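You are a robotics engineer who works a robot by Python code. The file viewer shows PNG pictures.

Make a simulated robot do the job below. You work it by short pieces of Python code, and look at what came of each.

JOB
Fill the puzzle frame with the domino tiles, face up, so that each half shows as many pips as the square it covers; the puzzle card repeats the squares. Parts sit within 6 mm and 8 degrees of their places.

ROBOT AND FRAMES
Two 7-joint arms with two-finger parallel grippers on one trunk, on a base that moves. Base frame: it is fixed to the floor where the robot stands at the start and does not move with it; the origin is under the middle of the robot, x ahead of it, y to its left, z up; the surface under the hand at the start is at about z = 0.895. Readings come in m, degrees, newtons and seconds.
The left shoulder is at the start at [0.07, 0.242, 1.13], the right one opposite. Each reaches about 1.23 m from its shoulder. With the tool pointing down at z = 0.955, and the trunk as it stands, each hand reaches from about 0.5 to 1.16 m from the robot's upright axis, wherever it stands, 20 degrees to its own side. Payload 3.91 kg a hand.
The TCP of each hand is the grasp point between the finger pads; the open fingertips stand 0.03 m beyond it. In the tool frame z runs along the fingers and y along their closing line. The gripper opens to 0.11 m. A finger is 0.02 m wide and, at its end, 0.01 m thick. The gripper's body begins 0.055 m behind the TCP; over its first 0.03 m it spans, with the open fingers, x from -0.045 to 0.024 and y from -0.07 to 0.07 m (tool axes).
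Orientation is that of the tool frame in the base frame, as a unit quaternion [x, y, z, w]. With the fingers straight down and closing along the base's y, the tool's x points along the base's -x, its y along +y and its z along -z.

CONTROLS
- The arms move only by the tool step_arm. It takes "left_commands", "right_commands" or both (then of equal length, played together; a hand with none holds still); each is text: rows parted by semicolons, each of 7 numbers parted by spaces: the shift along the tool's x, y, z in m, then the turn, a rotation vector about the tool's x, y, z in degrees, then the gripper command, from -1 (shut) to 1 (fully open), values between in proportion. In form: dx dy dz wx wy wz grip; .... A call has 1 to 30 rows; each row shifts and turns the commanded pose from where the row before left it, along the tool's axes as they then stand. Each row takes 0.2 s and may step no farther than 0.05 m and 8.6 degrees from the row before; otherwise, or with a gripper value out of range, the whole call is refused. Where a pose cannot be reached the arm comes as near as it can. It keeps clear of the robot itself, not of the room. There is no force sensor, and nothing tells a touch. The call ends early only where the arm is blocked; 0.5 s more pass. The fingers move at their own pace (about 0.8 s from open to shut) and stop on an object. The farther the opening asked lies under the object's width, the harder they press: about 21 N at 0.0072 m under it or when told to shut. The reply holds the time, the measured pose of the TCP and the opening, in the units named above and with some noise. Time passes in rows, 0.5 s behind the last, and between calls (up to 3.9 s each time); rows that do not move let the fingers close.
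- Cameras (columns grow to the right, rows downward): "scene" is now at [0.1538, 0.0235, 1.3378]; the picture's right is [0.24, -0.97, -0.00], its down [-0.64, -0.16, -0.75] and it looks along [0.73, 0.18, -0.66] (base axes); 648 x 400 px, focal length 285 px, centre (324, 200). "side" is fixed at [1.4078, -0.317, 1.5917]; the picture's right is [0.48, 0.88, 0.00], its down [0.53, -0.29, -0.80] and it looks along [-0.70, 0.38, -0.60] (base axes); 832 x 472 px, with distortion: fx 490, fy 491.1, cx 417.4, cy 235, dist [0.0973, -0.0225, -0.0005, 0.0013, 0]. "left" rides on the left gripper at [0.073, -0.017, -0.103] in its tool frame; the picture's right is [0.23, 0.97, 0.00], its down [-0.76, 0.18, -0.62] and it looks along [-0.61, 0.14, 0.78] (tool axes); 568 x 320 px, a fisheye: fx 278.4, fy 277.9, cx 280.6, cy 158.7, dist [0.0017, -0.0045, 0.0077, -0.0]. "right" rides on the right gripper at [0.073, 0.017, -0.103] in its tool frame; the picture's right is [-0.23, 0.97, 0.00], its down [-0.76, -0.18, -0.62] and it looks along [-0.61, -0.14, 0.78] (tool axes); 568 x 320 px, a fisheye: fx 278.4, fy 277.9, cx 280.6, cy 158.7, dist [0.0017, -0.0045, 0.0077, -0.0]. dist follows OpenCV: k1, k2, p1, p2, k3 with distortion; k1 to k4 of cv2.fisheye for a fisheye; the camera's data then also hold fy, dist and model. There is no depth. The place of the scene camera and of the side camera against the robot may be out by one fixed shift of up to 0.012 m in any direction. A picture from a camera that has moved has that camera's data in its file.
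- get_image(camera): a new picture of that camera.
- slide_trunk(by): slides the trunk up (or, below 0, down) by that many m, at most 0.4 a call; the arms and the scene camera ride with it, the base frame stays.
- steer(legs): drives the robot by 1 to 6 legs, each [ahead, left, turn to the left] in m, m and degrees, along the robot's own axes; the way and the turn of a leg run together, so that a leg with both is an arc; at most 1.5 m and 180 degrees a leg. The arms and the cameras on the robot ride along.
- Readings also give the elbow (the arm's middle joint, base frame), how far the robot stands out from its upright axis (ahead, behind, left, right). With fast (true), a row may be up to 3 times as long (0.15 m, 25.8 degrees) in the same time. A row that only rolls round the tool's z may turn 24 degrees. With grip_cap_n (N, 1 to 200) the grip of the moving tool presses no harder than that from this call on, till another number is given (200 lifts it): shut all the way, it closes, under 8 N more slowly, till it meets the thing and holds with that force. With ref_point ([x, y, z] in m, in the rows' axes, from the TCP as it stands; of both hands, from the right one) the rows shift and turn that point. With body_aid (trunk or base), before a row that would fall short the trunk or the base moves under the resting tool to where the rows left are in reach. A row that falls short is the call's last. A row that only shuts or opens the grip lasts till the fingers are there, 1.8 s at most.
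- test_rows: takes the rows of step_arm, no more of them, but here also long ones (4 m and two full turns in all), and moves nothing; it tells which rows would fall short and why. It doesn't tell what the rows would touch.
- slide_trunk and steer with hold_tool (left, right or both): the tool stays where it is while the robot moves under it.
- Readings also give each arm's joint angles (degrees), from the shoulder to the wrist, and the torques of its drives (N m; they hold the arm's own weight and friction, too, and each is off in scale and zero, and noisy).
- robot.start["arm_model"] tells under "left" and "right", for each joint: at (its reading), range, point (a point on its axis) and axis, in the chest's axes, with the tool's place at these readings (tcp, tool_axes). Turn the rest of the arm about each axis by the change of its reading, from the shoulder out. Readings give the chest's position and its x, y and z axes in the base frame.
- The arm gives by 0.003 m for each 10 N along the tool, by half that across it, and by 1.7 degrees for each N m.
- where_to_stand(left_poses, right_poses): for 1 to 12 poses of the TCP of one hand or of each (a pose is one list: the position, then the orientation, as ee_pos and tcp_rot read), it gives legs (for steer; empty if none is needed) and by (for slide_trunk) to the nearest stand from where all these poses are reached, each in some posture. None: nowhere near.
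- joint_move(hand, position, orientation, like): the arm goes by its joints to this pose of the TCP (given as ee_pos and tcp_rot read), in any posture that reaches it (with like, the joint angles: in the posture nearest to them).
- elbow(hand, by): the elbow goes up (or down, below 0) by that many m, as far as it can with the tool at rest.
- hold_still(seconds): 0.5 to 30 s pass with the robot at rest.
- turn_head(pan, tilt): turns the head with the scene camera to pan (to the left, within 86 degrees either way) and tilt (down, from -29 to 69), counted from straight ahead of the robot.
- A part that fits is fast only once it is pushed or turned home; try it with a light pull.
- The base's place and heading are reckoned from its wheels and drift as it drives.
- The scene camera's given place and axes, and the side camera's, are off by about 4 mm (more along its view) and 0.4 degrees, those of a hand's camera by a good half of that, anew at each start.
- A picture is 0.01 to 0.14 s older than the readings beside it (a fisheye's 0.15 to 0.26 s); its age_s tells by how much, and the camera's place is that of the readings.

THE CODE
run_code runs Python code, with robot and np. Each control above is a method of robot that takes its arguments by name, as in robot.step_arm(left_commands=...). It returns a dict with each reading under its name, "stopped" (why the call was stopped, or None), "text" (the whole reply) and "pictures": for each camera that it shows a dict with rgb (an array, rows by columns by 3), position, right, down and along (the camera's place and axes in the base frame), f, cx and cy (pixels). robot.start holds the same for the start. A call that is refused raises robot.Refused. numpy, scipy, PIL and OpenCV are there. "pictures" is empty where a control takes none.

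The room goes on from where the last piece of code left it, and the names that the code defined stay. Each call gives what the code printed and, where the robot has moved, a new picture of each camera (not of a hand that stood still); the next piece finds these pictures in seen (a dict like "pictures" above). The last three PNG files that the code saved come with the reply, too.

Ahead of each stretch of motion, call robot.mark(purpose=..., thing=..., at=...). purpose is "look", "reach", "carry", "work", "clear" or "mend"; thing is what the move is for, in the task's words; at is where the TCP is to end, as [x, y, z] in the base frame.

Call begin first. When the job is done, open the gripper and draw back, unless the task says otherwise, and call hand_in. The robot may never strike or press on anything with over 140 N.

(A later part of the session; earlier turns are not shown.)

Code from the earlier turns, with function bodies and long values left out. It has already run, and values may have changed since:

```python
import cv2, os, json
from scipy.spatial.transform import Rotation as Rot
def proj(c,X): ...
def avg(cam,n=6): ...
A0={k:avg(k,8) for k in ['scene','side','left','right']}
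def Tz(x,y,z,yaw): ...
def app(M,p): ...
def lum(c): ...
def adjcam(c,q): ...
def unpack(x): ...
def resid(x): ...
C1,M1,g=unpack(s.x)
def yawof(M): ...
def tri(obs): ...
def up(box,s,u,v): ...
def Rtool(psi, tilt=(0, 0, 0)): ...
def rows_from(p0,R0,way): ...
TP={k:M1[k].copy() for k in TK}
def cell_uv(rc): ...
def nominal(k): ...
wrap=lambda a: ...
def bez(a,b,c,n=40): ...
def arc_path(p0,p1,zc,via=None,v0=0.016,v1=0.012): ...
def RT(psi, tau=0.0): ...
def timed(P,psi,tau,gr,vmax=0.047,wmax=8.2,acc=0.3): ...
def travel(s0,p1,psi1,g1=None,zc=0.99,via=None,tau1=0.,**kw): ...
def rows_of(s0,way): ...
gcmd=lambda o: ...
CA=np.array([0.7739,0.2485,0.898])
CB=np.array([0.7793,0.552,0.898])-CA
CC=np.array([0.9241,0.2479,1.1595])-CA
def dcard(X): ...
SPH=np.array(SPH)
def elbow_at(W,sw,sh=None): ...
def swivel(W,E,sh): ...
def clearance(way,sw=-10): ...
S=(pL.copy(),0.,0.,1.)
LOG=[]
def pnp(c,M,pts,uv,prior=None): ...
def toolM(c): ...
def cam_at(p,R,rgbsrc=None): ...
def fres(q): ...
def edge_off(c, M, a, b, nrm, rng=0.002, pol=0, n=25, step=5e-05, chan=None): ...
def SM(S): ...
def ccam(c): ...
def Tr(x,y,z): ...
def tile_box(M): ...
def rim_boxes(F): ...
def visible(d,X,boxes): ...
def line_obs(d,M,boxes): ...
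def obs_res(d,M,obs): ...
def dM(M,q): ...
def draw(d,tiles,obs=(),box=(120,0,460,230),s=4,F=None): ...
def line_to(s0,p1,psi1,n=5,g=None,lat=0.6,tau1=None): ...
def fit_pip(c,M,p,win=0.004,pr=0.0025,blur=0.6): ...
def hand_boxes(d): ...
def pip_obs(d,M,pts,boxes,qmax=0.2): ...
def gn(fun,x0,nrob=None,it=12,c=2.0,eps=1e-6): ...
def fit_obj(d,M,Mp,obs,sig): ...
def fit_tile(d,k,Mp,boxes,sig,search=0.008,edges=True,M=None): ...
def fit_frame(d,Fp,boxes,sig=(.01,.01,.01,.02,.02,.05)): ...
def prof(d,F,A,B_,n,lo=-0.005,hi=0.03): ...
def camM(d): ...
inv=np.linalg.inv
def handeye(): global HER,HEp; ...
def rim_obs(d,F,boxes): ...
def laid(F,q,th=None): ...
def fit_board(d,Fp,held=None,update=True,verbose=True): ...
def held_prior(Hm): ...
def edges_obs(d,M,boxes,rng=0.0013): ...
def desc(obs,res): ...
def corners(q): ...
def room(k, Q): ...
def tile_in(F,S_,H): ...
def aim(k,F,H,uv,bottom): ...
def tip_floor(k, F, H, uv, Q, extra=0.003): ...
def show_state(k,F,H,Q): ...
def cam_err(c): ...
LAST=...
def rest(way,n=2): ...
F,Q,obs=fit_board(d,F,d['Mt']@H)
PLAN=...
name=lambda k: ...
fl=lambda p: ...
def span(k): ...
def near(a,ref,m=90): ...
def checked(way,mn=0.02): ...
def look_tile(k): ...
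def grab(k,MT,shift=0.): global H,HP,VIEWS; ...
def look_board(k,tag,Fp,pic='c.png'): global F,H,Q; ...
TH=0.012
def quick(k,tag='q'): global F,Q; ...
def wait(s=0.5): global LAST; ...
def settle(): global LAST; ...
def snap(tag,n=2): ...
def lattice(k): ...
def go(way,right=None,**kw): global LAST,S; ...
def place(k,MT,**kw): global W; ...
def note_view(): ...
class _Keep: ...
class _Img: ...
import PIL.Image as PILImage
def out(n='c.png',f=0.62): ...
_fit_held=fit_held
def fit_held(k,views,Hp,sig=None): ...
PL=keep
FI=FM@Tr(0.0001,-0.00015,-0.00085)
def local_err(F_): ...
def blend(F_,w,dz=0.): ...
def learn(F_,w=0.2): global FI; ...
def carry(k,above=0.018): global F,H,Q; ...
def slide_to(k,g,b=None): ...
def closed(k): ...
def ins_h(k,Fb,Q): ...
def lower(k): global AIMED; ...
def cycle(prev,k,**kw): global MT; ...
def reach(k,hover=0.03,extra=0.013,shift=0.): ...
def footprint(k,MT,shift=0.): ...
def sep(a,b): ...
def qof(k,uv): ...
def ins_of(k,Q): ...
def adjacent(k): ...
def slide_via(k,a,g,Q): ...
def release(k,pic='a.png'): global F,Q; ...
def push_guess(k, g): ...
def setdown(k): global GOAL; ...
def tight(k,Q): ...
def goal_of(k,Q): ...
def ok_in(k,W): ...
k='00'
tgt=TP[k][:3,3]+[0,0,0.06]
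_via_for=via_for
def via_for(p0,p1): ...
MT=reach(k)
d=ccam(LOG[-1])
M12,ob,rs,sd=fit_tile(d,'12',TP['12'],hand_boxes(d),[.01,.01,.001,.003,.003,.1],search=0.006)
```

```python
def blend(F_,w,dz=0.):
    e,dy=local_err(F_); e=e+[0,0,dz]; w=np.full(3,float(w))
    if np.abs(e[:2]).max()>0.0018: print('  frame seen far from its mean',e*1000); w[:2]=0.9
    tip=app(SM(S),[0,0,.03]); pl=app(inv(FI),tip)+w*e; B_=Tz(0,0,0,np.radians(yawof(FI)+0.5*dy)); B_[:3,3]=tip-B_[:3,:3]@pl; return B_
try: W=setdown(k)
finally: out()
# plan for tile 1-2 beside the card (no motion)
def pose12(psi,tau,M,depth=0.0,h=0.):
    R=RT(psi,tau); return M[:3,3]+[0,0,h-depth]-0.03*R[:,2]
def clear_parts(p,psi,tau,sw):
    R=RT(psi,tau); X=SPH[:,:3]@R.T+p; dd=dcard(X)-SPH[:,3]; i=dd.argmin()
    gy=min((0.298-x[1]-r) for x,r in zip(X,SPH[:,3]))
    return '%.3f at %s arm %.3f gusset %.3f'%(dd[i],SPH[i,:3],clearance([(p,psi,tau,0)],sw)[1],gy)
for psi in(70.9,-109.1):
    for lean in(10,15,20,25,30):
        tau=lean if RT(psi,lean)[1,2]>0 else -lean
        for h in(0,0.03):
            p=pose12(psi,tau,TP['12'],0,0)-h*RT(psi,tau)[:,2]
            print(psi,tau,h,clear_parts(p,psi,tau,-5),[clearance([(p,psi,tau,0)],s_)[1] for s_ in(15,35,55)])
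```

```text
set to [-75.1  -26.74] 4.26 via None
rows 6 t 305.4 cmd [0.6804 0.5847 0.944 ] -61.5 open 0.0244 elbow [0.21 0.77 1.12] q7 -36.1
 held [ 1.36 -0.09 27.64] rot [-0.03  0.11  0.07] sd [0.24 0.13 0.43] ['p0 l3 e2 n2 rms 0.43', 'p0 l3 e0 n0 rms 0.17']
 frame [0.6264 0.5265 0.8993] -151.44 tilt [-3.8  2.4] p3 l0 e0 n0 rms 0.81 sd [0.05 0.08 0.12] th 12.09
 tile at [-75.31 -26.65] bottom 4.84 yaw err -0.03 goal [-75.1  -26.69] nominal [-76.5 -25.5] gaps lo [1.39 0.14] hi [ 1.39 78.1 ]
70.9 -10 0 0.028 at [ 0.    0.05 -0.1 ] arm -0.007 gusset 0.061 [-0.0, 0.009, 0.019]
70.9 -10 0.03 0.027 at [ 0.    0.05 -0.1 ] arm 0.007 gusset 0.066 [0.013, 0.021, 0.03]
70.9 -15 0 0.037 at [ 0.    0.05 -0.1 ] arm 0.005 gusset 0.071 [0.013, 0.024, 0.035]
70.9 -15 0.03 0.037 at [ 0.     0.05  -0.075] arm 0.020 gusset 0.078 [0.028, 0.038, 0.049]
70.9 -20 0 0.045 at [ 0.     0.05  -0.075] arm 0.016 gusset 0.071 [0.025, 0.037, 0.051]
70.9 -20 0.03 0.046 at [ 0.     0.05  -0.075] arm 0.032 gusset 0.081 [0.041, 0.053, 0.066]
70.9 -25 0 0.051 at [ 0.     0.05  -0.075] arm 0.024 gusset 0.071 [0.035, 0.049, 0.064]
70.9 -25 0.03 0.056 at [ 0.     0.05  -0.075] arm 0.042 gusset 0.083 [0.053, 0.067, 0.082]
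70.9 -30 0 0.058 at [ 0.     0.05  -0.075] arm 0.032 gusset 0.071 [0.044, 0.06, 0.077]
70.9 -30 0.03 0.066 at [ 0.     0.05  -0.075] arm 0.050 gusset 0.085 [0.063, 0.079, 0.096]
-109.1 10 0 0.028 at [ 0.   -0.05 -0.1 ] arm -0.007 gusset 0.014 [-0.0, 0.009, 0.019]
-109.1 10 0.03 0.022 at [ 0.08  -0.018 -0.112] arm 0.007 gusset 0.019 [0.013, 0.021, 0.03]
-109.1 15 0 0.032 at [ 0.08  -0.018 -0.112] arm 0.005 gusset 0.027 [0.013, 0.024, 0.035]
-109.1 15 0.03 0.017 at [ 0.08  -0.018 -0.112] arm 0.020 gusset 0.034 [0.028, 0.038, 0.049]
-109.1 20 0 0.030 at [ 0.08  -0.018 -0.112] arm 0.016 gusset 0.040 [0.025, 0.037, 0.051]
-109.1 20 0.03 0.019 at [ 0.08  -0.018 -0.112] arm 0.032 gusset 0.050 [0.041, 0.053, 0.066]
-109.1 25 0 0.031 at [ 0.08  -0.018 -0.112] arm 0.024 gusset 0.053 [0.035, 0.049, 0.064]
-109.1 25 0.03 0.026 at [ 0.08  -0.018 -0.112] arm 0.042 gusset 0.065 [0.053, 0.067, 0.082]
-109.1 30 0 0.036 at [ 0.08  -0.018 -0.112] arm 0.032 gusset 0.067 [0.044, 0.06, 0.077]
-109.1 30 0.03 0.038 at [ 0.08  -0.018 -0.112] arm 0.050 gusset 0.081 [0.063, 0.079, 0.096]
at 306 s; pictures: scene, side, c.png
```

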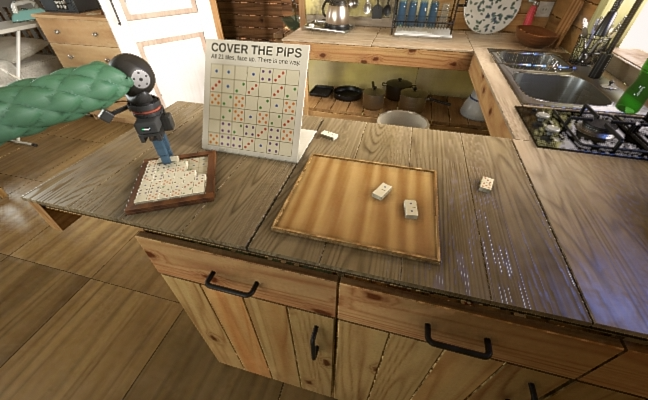

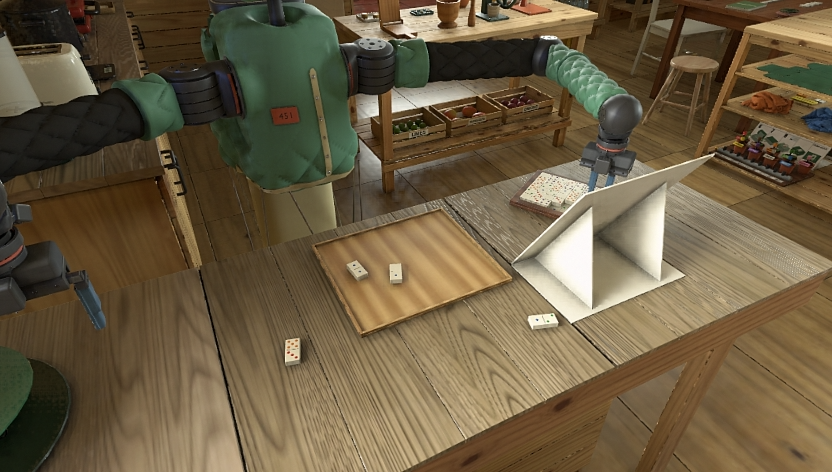

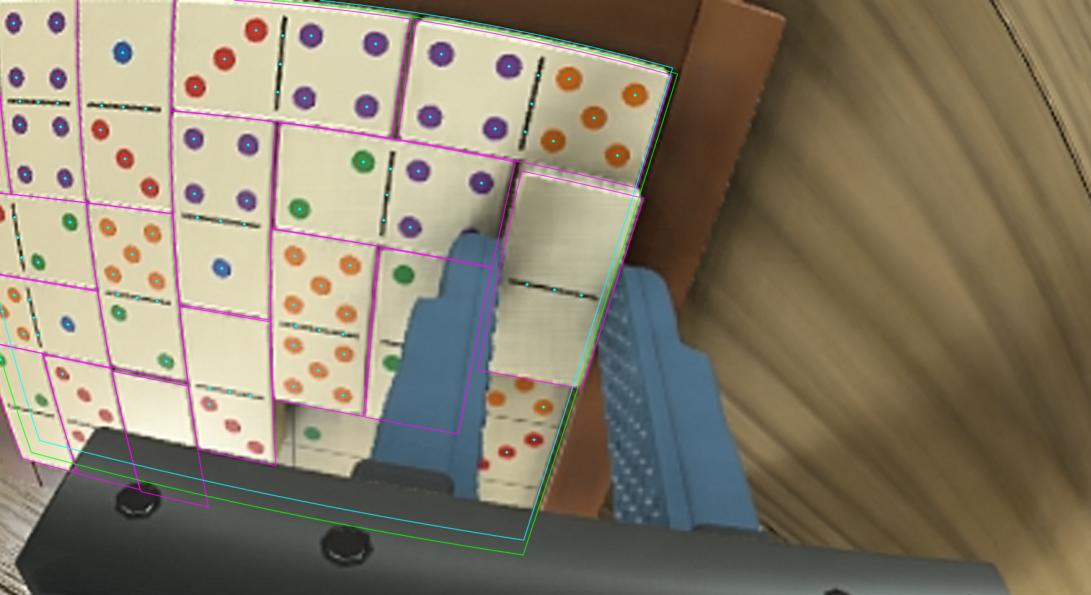

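```python
TAU=-22.; PLAN['12']=('W',71,-151); CD=0.0052; SHIFT=-0.003
def grasp12(M):
    psi=near(yawof(M),71); R=RT(psi,TAU); lowc=0.01*abs(np.sin(np.radians(TAU)))
    return app(M,[SHIFT,0,0])+[0,0,-CD+lowc]-0.03*R[:,2],psi
pg,psi12=grasp12(TP['12']); ph=pg-0.028*RT(psi12,TAU)[:,2]
print(pg,ph,clear_parts(pg,psi12,TAU,-5),clear_parts(ph,psi12,TAU,-5))
def lean_travel(s0,p1,psi1,tau1,g1,via,zc=0.99,ft=(0.15,0.65)):
    P,f=arc_path(s0[0],p1,zc,via); a=np.clip((f-ft[0])/(ft[1]-ft[0]),0,1); a=a*a*(3-2*a); b=np.clip(f/0.85,0,1)
    return timed(P,s0[1]+(psi1-s0[1])*b,s0[2]+(tau1-s0[2])*a,s0[3]+(g1-s0[3])*np.clip((f-0.05)/0.5,0,1))
s_open=(*S[:3],gcmd(0.032))
for via in[(0.66,0.11),(0.66,0.0),(0.70,-0.05),(0.75,-0.05)]:
    way=lean_travel(s_open,ph,psi12,TAU,gcmd(0.038),via)
    print(via,len(way),clearance(way,-10),[clearance([w],-10) for w in way[-9:]])
way=lean_travel(s_open,ph,psi12,TAU,gcmd(0.038),(0.68,-0.02))
t_=ins_of('12',PL); psiF=near(yawof(FI),-151); pF=app(FI,[*t_,0.03])-0.03*RT(psiF,TAU)[:,2]
for via in[(0.68,-0.02),(0.64,0.05)]:
    back=lean_travel((pg,psi12,TAU,-1),pF,psiF,TAU,-1,via); print(len(back),clearance(back,-10),[clearance([w],-10) for w in back[:8]],clearance([(pF-[0,0,.012],psiF,TAU,0)]))
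full=[way[i] for i in(4,8,12,16,len(way)-1)]+[(pg,psi12,TAU,-1)]+back[2::3]+[back[-1]]
print(robot.test_rows(left_commands=rows_of(S,full))['text'])
```

```text
[0.9371 0.1855 0.9311] [0.9337 0.1756 0.9571] 0.050 at [ 0.     0.05  -0.075] arm 0.021 gusset 0.074 0.053 at [ 0.     0.05  -0.075] arm 0.036 gusset 0.084
(0.66, 0.11) 23 (0.019, 0.034) [(0.023, 0.168), (0.019, 0.156), (0.025, 0.139), (0.035, 0.119), (0.042, 0.097), (0.053, 0.07), (0.051, 0.048), (0.052, 0.036), (0.053, 0.034)]
(0.66, 0.0) 23 (0.048, 0.034) [(0.052, 0.186), (0.061, 0.171), (0.07, 0.152), (0.076, 0.129), (0.073, 0.104), (0.067, 0.074), (0.055, 0.049), (0.052, 0.036), (0.053, 0.034)]
(0.7, -0.05) 23 (0.04, 0.034) [(0.054, 0.18), (0.071, 0.167), (0.087, 0.15), (0.092, 0.129), (0.088, 0.104), (0.076, 0.074), (0.057, 0.049), (0.052, 0.036), (0.053, 0.034)]
(0.75, -0.05) 23 (0.021, 0.034) [(0.034, 0.163), (0.054, 0.155), (0.075, 0.142), (0.09, 0.125), (0.092, 0.103), (0.08, 0.074), (0.057, 0.049), (0.052, 0.036), (0.053, 0.034)]
34 (0.037, 0.021) [(0.048, 0.021), (0.044, 0.03), (0.042, 0.045), (0.044, 0.062), (0.048, 0.078), (0.053, 0.093), (0.058, 0.108), (0.06, 0.121)] (0.041, 0.089)
34 (0.035, 0.021) [(0.048, 0.021), (0.043, 0.03), (0.039, 0.044), (0.037, 0.06), (0.038, 0.076), (0.041, 0.091), (0.039, 0.105), (0.038, 0.118)] (0.041, 0.089)
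every row is in reach
at 306 s; pictures: scene, side
```

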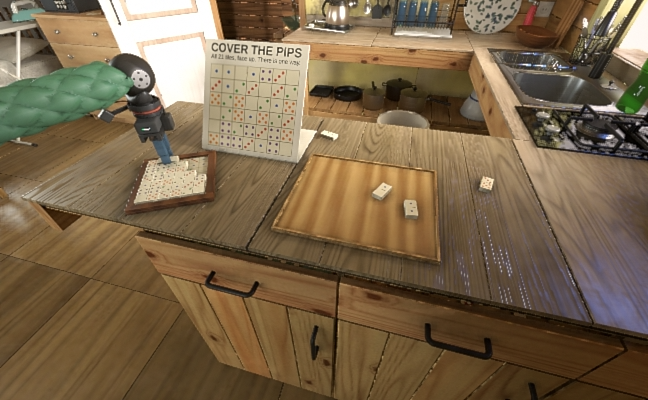

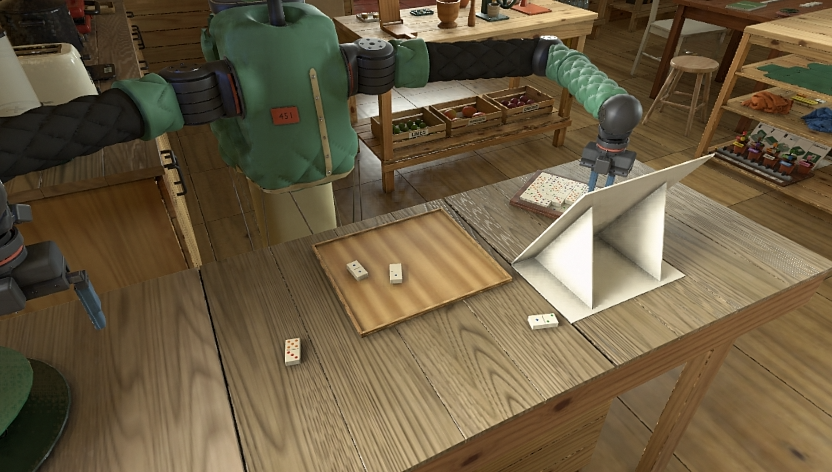

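```python
note_view()
try: release('00')
except AssertionError as e: print('check',e); out('a.png'); raise
k='12'
way=checked(rest(lean_travel(S,ph,psi12,TAU,gcmd(0.038),(0.66,0.0)),1))
robot.mark(purpose='reach',thing=name(k),at=fl(pg)); go(way); MT=look_tile(k); out('b.png',0.7)
AM=robot.start['arm_model']['left']
def fk(r):
    q=np.radians(np.array(r['left_joint angles'])-AM['at']); T_=np.eye(4); pts=[]
    for i in range(7):
        pts.append(app(T_,AM['point'][i])); A_=np.eye(4); a=np.array(AM['axis'][i]); A_[:3,:3]=Rot.from_rotvec(a/np.linalg.norm(a)*q[i]).as_matrix(); p=np.array(AM['point'][i]); A_[:3,3]=p-A_[:3,:3]@p; T_=T_@A_
    pts.append(app(T_,AM['tcp'])); X=np.array(pts)@np.array(r['chest axes'])+r['chest position']; return X+(np.array(r['left_ee_pos'])-X[-1])
X=fk(LAST); ax=np.linspace(X[5],X[5]+(X[4]-X[5])*1.4,40); print(LAST['left_joint angles'],'forearm axis to card',dcard(ax).min())
cs=avg('side',2); cs2=adjcam(cs,np.r_[C1['side']['position']-A0['side']['position'],0,0,0]); im=cv2.resize(cs['rgb'],None,fx=4,fy=4,interpolation=cv2.INTER_CUBIC)
for p in list(ax[::4])+[CA,CA+CC,CA+CC+CB]: cv2.circle(im,tuple(int(v) for v in (proj(cs2,p)+.5)*4),3,(255,0,255),-1)
PILImage.fromarray(im[80*4:350*4,430*4:730*4]).resize((900,810)).save('a.png')
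```

```text
rows 2 t 306.9 cmd [0.6804 0.5847 0.944 ] -61.5 open 0.0324 elbow [0.21 0.76 1.12] q7 -36.1
 frame [0.6262 0.5262 0.9005] -151.43 tilt [3.5 0.7] p5 l0 e0 n0 rms 0.52 sd [0.03 0.06 0.1 ] th 11.98
  45 off nominal (1.74,-0.56,0.1 deg) change (-0.03,-0.02) p9 l3 e0 n0 rms 0.38
  24 off nominal (1.83,-0.79,-0.2 deg) change (-0.02,0.02) p5 l3 e0 n0 rms 0.58
  00 off nominal (1.19,-1.21,0.5 deg) change (0.00,-0.06) p0 l3 e0 n0 rms 0.16
  00 gaps lo [1.39 0.1 ] hi [ 1.36 78.16] free fit: top 12.0 (sd 1.8) tilt 0.0
rows 24 t 313.1 cmd [0.9337 0.1756 0.9571] 70.9 open 0.0382 elbow [0.56 0.48 1.17] q7 121.6
 tile 12 [0.9427 0.2005 0.9043] 70.5 vs plan [ 1.   1.6 -0.4] -0.4 p3 l3 e6 n0 rms 0.63 sd [0.46 0.07 0.41]
[95.4, 29.6, -96.8, 81.7, 76.0, -98.0, 121.6] forearm axis to card 0.08649796544485439
at 314 s; pictures: scene, left, side, b.png, a.png
```

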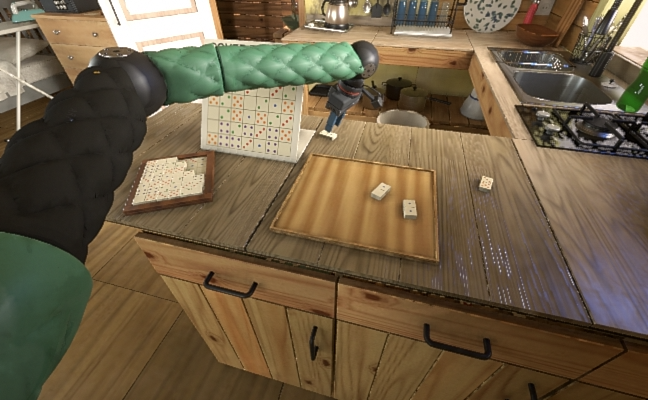

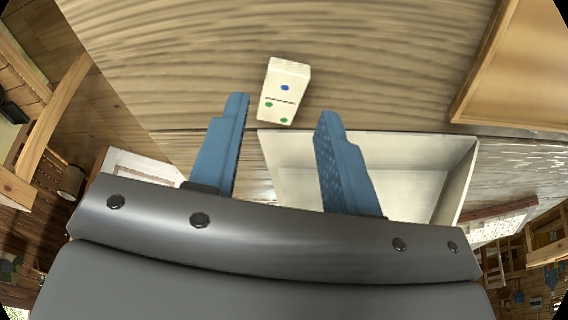

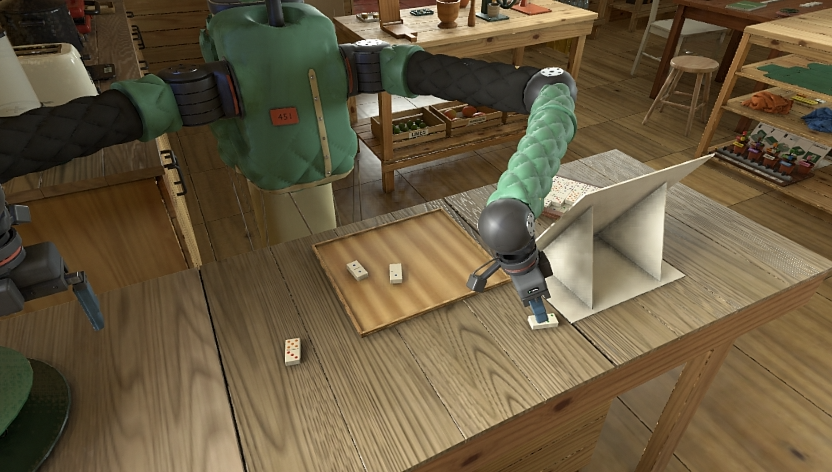

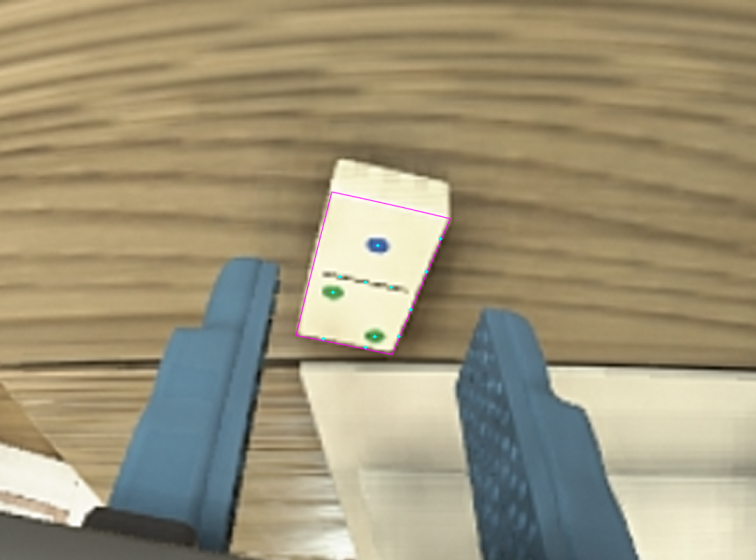

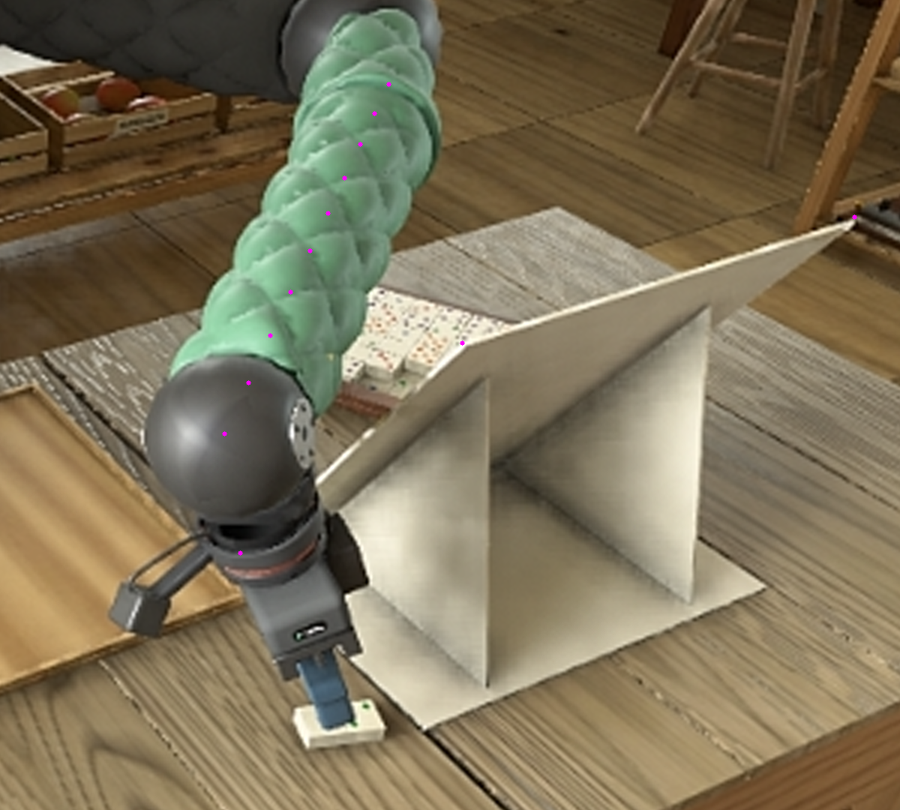

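```python
M=MT[0]; pg,psi12=grasp12(M); print(clear_parts(pg,psi12,TAU,0))
way=line_to(S,pg,psi12,4,lat=1.0); way+=[way[-1],(*way[-1][:3],-1.)]
go(way,grip_cap_n=10); c=snap('grip'+k); VIEWS=[c]
Ly=np.eye(4); Ly[:3,:3]=Rot.from_euler('y',TAU,degrees=True).as_matrix()
HP=inv(Ly)@held_prior(Ly@inv(SM(S))@M); H,ob=fit_held(k,VIEWS,HP)
X=fk(LAST); print('forearm axis to card',dcard(np.linspace(X[5],X[5]+(X[4]-X[5])*1.4,40)).min())
tips=app(inv(H),[(.01,0,.03),(-.01,0,.03)]); print('fingertip corners in the tile frame',tips*1000)
d=ccam(c); PILImage.fromarray(draw(d,[d['Mt']@H],ob[0],(190,20,390,200),4)).save('a.png')
```

```text
0.049 at [ 0.     0.05  -0.075] arm 0.022 gusset 0.072
rows 6 t 316.2 cmd [0.938  0.1871 0.9307] 70.5 open 0.0244 elbow [0.55 0.49 1.16] q7 120.7
 held [-2.91 -0.03 29.6 ] rot [ 0.06 -0.12 -0.4 ] sd [0.4  0.06 0.31] ['p3 l3 e2 n2 rms 0.94']
forearm axis to card 0.06774997888898819
fingertip corners in the tile frame [[-11.8357  -0.0576  -5.1811]
 [  6.7229   0.0804   2.2726]]
at 316 s; pictures: scene, left, side, a.png
```

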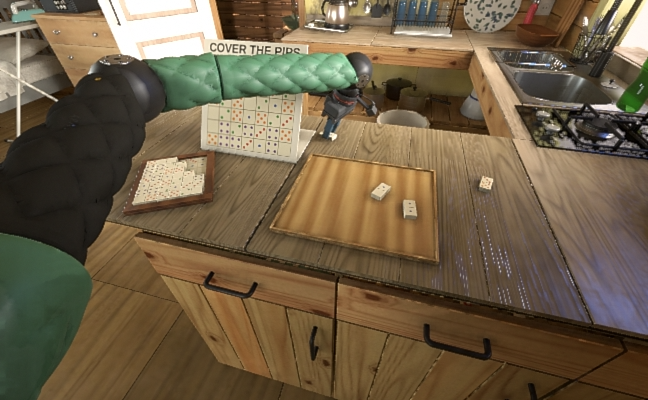

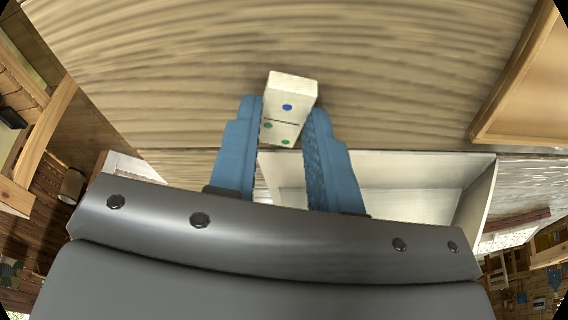

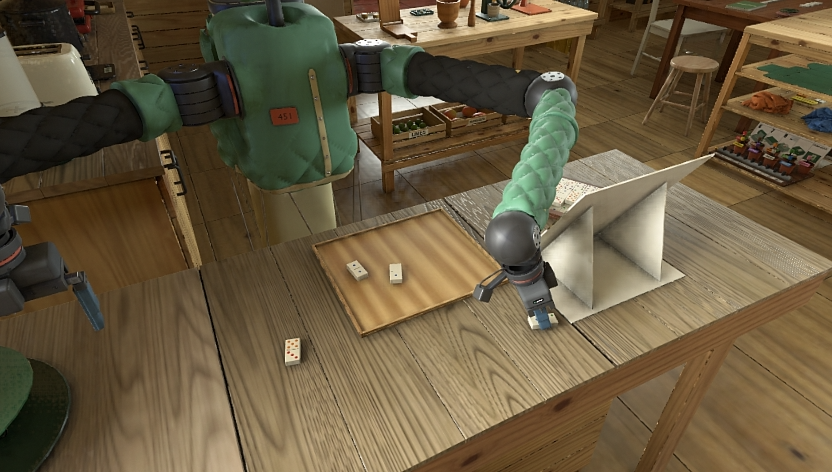

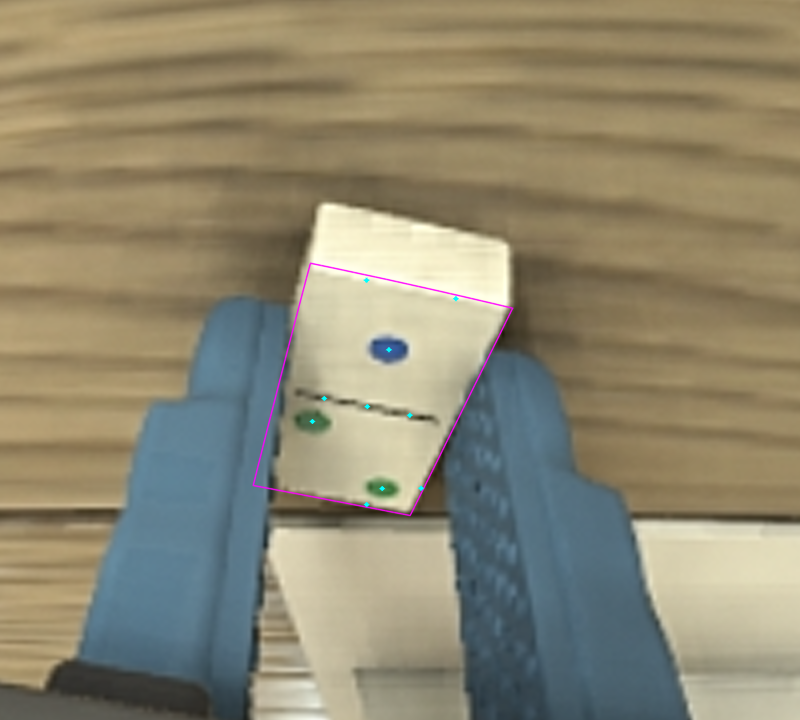

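```python
t_=ins_of(k,PL); psi=near(yawof(FI),-151); Mt=SM((np.zeros(3),psi,TAU)); e=wrap(yawof(inv(FI)@Mt@H)-nominal(k)[2]); print(e); assert abs(e)<5
psi-=e; Mt=SM((np.zeros(3),psi,TAU)); tgt=app(FI,[*t_,0.021+TH+0.0007])-app(Mt,H[:3,3])
best=None
for via in[(0.66,0.02),(0.68,-0.02),(0.64,0.05),(0.62,0.0)]:
    P,f=arc_path(S[0],tgt,0.99,via); way=timed(P,S[1]+(psi-S[1])*f,TAU+0*f,-1+0*f,wmax=8.5,acc=0.42); cl=clearance(way,-5); print(via,len(way),cl)
    if len(way)<=30 and(best is None or cl[0]>best[0]): best=(cl[0],way)
way=checked(best[1],0.018)
robot.mark(purpose='carry',thing=name(k),at=fl(tgt-[0,0,0.014])); go(way); settle()
c=snap('qover12'); H1,ob=_fit_held(k,[c],H,[.002,.00015,.001,.005,.15,.004])
try: W=look_board(k,'qover',FI)
finally: out('c.png',0.75)
```

```text
-0.400666828014721
(0.66, 0.02) 30 (0.04, 0.023)
(0.68, -0.02) 30 (0.04, 0.023)
(0.64, 0.05) 30 (0.035, 0.023)
(0.62, 0.0) 30 (0.04, 0.023)
rows 30 t 323.4 cmd [0.6899 0.5181 0.9602] -151.0 open 0.024 elbow [0.28 0.74 1.13] q7 -122.3
 held [-2.71 -0.01 29.74] rot [ 0.15 -0.04 -0.11] sd [0.67 0.12 0.53] ['p2 l3 e0 n0 rms 1.06']
 frame [0.625  0.5273 0.9006] -151.67 tilt [ 0.7 -1. ] p7 l0 e2 n0 rms 0.99 sd [0.06 0.03 0.09] th 11.94
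  22 off nominal (2.08,-1.31,0.2 deg) change (-0.12,0.05) p4 l3 e0 n0 rms 0.40
  00 off nominal (1.19,-1.14,0.5 deg) change (-0.00,0.07) p0 l3 e0 n0 rms 0.08
 tile at [-39.11  38.94] bottom 21.34 yaw err 0.18 goal [-35.89  36.17] nominal [-38.2  38.2] gaps lo [25.09  2.7 ] hi [ 3.33 25.01]
at 324 s; pictures: scene, left, side, c.png
```

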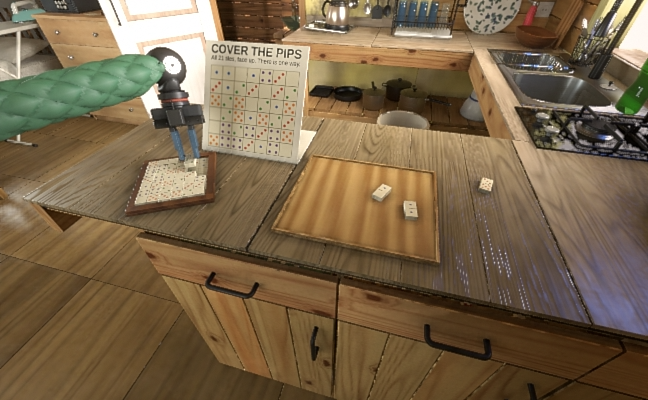

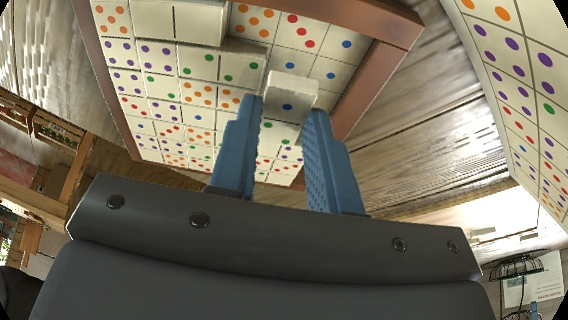

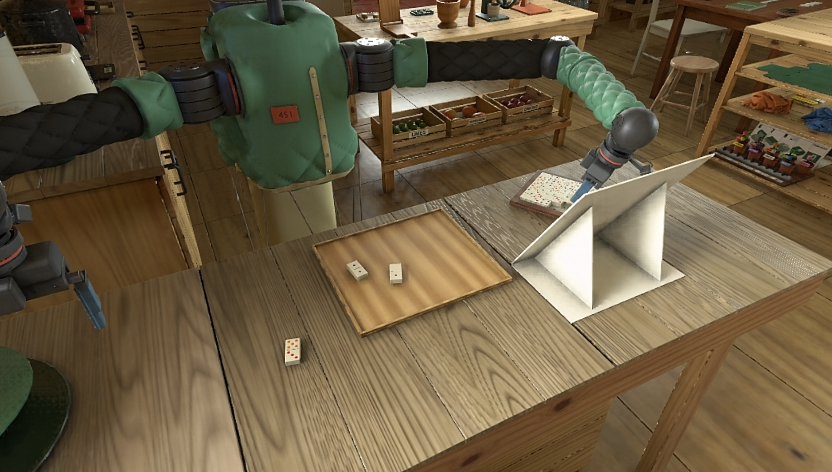

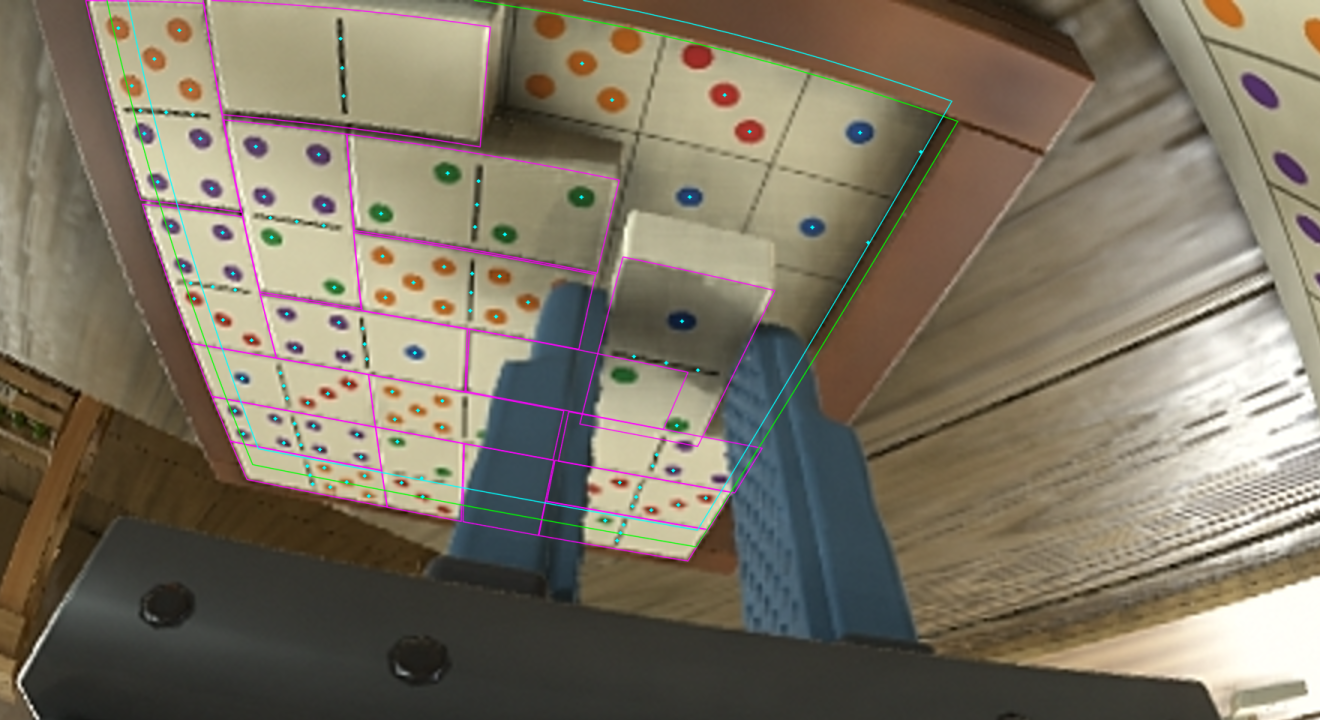

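```python
FI0=FI.copy(); learn(F,0.5)
try:
    W=lower(k); assert ok_in(k,W); W=setdown(k)
finally: out('c.png',0.62)
```

```text
lower to [-37.69  38.14] 7.84
rows 5 t 325.2 cmd [0.6888 0.5181 0.9464] -151.1 open 0.024 elbow [0.28 0.74 1.13] q7 -122.5
 frame [0.6247 0.528  0.9009] -151.70 tilt [ 0.7 -0.5] p6 l0 e2 n0 rms 0.86 sd [0.05 0.03 0.07] th 11.90
  00 off nominal (0.15,-1.11,0.4 deg) change (-1.04,0.03) p0 l3 e0 n6 rms 0.10
 tile at [-38.07  39.22] bottom 7.21 yaw err 0.14 goal [-35.91  36.17] nominal [-38.2  38.2] gaps lo [26.13  2.99] hi [ 2.26 24.73]
 set to [-35.91  36.17] 7.35 via None
rows 3 t 326.5 cmd [0.6857 0.5195 0.9464] -151.1 open 0.024 elbow [0.27 0.75 1.13] q7 -122.6
 held [-2.77 -0.04 29.47] rot [-0.05 -0.16 -0.42] sd [0.39 0.06 0.3 ] ['p3 l3 e2 n2 rms 1.21', 'p2 l3 e0 n0 rms 2.72']
 frame [0.6252 0.5276 0.9007] -151.67 tilt [ 0.1 -1. ] p6 l0 e2 n0 rms 0.78 sd [0.06 0.04 0.09] th 11.99
  55 off nominal (2.17,-1.71,0.2 deg) change (-0.06,-0.31) p6 l3 e0 n0 rms 0.71
  22 off nominal (2.27,-1.70,0.1 deg) change (0.18,-0.42) p4 l3 e0 n0 rms 0.39
  00 off nominal (0.13,-1.07,0.4 deg) change (-0.02,0.04) p0 l3 e0 n4 rms 0.07
 tile at [-35.77  35.93] bottom 7.39 yaw err 0.11 goal [-35.89  35.92] nominal [-38.2  38.2] gaps lo [28.43  0.1 ] hi [-0.02 28.02]
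at 327 s; pictures: scene, left, side, c.png
```

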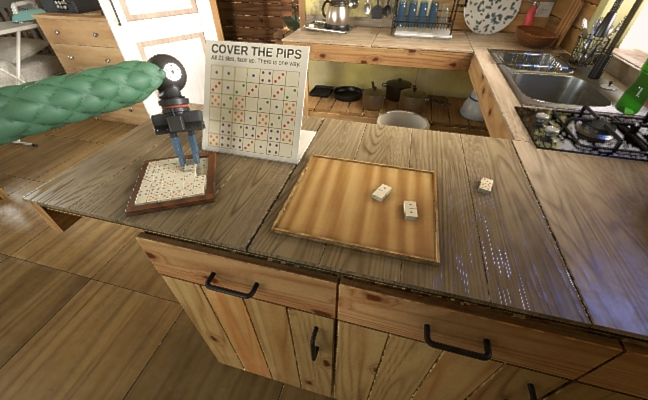

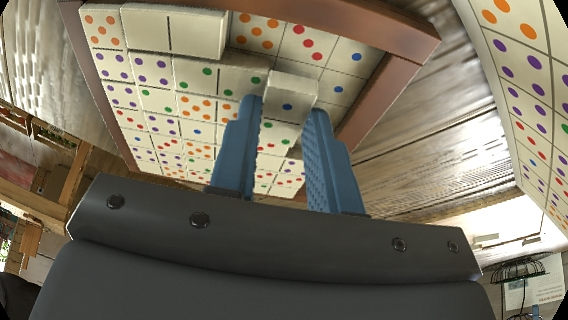

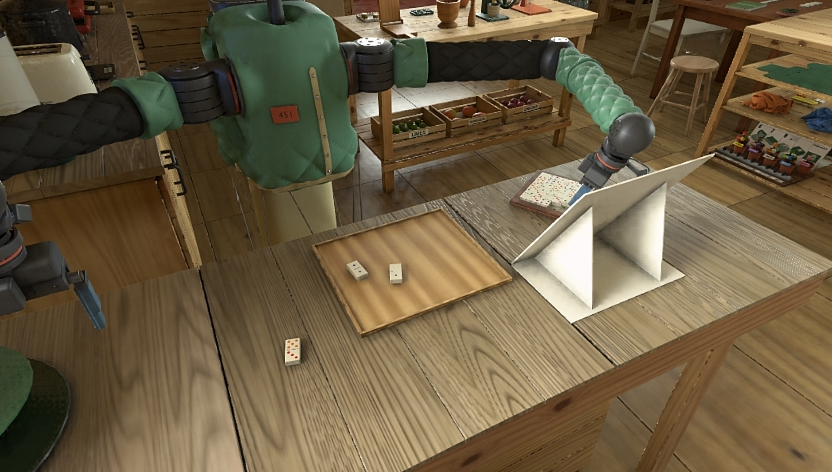

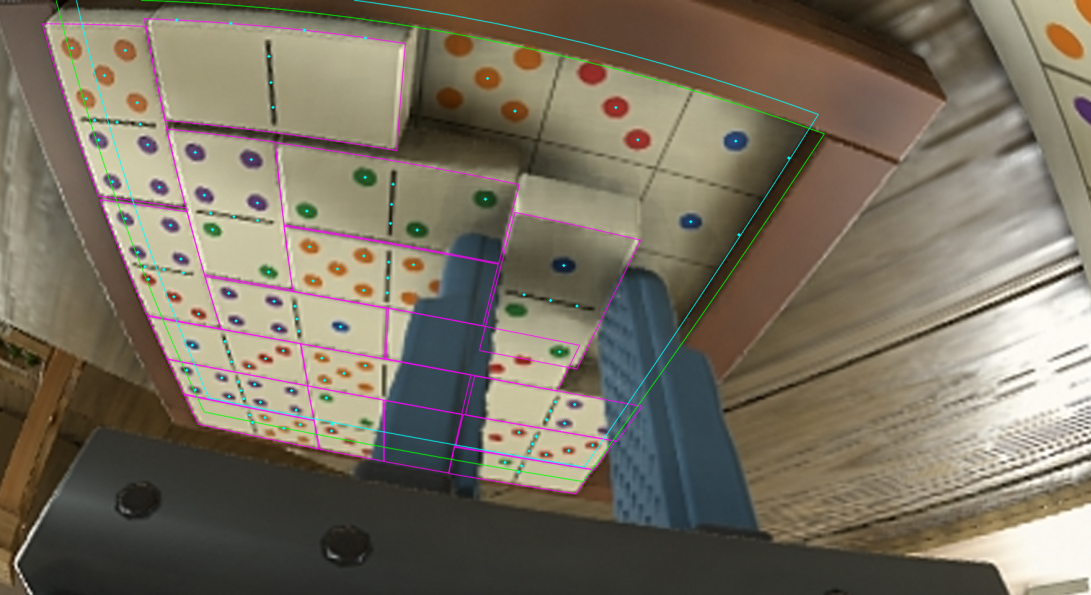

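```python
PLAN.update({'01':('W',-27,-151),'35':('L',-108,-151),'11':('W',-174,-151)})
try:
    release('12')
finally: out('a.png',0.6)
FI=FI0.copy(); k='01'
try: MT=reach(k); grab(k,MT); W=carry(k)
finally: out()
```

```text
rows 2 t 327.8 cmd [0.6857 0.5195 0.9464] -151.1 open 0.032 elbow [0.28 0.75 1.13] q7 -122.8
 frame [0.6249 0.5274 0.9007] -151.41 tilt [-1.3 -0.3] p6 l0 e2 n0 rms 0.92 sd [0.06 0.04 0.09] th 12.01
  03 off nominal (1.70,-1.77,0.2 deg) change (-0.00,-0.01) p3 l0 e0 n0 rms 1.29
  55 off nominal (2.17,-1.76,0.3 deg) change (-0.01,-0.06) p5 l1 e0 n0 rms 0.68
  22 off nominal (2.17,-1.73,0.1 deg) change (-0.10,-0.02) p4 l3 e0 n0 rms 0.34
  00 off nominal (0.07,-1.11,0.4 deg) change (-0.06,-0.04) p0 l3 e0 n4 rms 0.04
  12 off nominal (1.93,-2.38,-0.2 deg) change (-0.55,-0.06) p3 l3 e0 n0 rms 0.45
  12 gaps lo [27.88  0.08] hi [ 0.45 28.08] free fit: top 12.2 (sd 0.5) tilt 0.1
rows 21 t 333.5 cmd [0.693  0.0105 0.9712] -26.6 open 0.0383 elbow [0.54 0.49 1.2 ] q7 51.8
 tile 01 [0.6946 0.0089 0.9107] -24.2 vs plan [ 1.6 -1.7 -0.5] 2.3 p1 l3 e6 n1 rms 0.31 sd [0.33 0.12 0.63]
rows 6 t 336.9 cmd [0.6946 0.0089 0.938 ] -24.2 open 0.0244 elbow [0.55 0.49 1.19] q7 54.2
 held [-0.   -0.17 27.71] rot [ 0.    0.01 -0.01] sd [0.25 0.07 0.41] ['p1 l3 e2 n1 rms 0.46']
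rows 21 t 342.1 cmd [0.6679 0.4773 0.9585] -151.4 open 0.0243 elbow [0.24 0.76 1.15] q7 -113.5
 frame [0.6246 0.5279 0.9003] -151.35 tilt [ 3.1 -3.6] p1 l0 e1 n0 rms 1.34 sd [0.05 0.04 0.2 ] th 12.05
  03 off nominal (1.70,-1.77,-0.1 deg) change (0.00,0.01) p0 l3 e0 n0 rms 0.27
 tile at [-13.58  64.85] bottom 18.74 yaw err -0.11 goal [-10.97  62.35] nominal [-12.8  63.8] gaps lo [50.62  3.59] hi [ 2.71 -0.9 ]
at 343 s; pictures: scene, left, side, a.png, c.png
```

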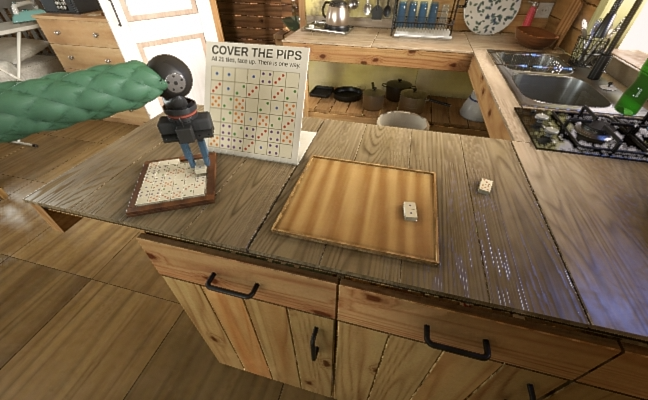

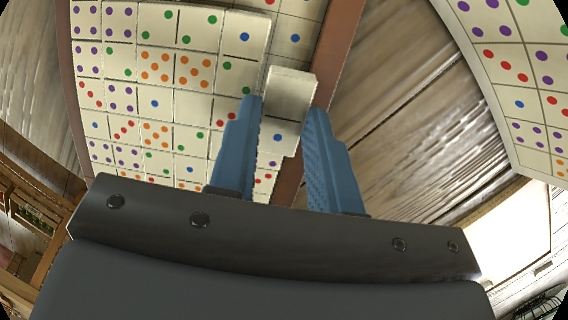

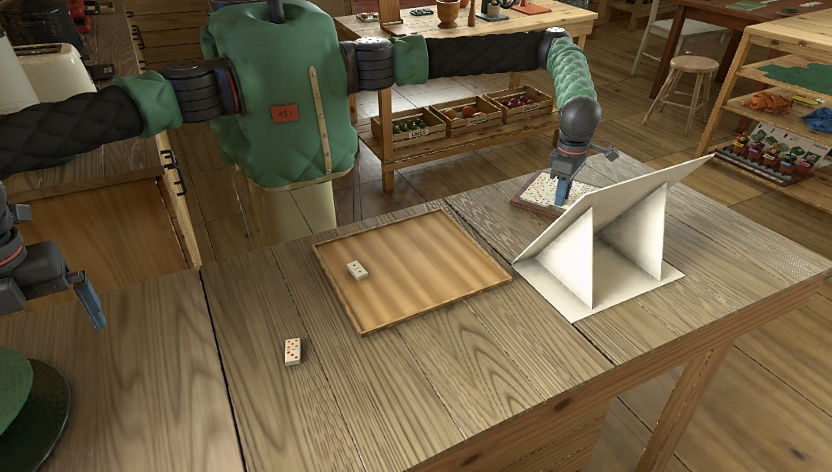

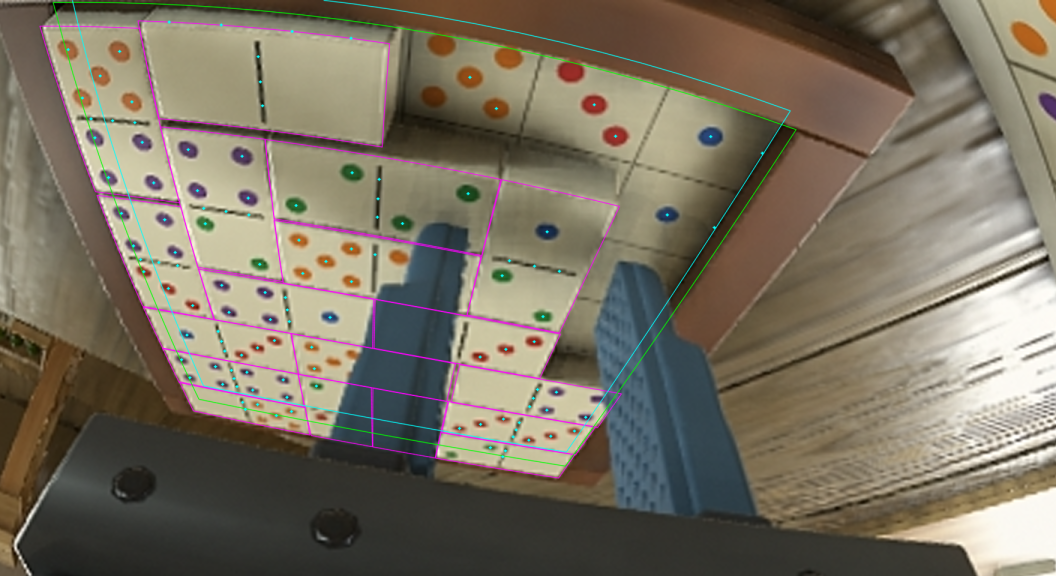

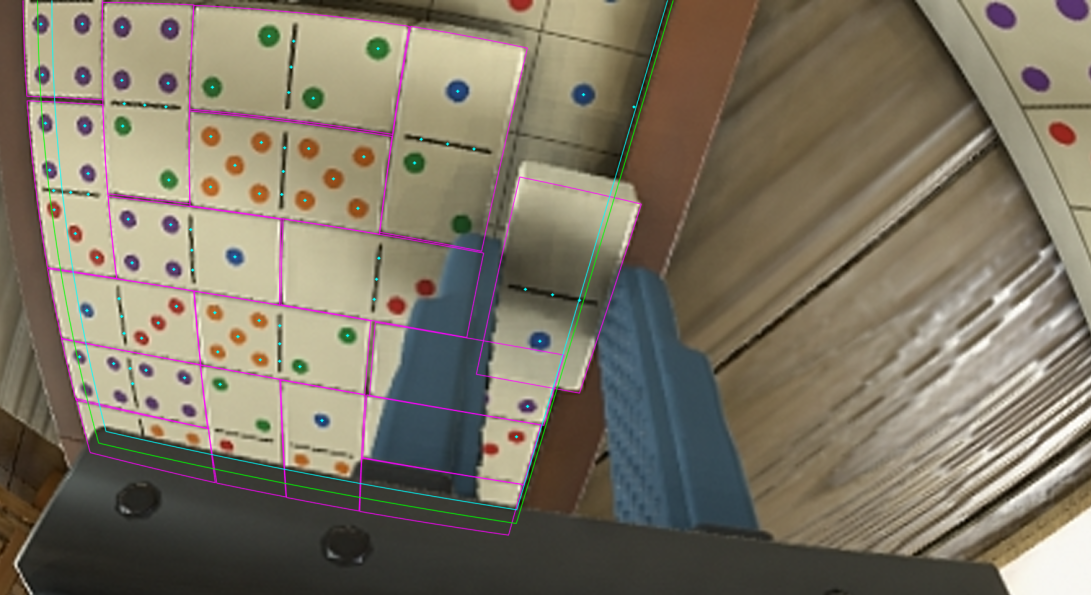

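```python
e,_=local_err(F); FI=FI@Tr(-0.6*e[0],-0.6*e[1],0)
try:
    W=lower(k); assert ok_in(k,W); W=setdown(k)
finally: out()
```

```text
lower to [-12.77  63.15] 7.80
rows 5 t 343.7 cmd [0.6668 0.4781 0.9475] -151.4 open 0.0243 elbow [0.24 0.75 1.14] q7 -113.6
 frame [0.6249 0.5274 0.8999] -151.28 tilt [ 4.3 -4.1] p1 l0 e1 n0 rms 1.06 sd [0.04 0.04 0.19] th 12.02
  03 off nominal (1.70,-1.77,-0.0 deg) change (-0.00,-0.01) p0 l3 e0 n0 rms 0.07
 tile at [-12.99  63.11] bottom 8.14 yaw err -0.12 goal [-10.83  62.35] nominal [-12.8  63.8] gaps lo [51.21  1.88] hi [2.26 0.84]
 set to [-10.83  62.35] 4.17 via None
rows 6 t 345.7 cmd [0.6647 0.4777 0.9436] -151.3 open 0.0243 elbow [0.24 0.76 1.14] q7 -113.5
 held [-0.01 -0.17 27.73] rot [ 0.01  0.04 -0.03] sd [0.24 0.07 0.4 ] ['p1 l3 e2 n1 rms 0.45', 'p1 l3 e0 n0 rms 0.17']
 frame [0.6248 0.5272 0.8999] -151.25 tilt [ 4.4 -4. ] p1 l0 e1 n0 rms 1.11 sd [0.06 0.05 0.21] th 12.04
  03 off nominal (1.70,-1.77,-0.0 deg) change (0.00,0.00) p0 l3 e0 n0 rms 0.27
 tile at [-11.06  62.3 ] bottom 4.31 yaw err -0.11 goal [-10.59  62.35] nominal [-12.8  63.8] gaps lo [53.14  1.08] hi [0.57 1.65]
at 346 s; pictures: scene, left, side, c.png
```

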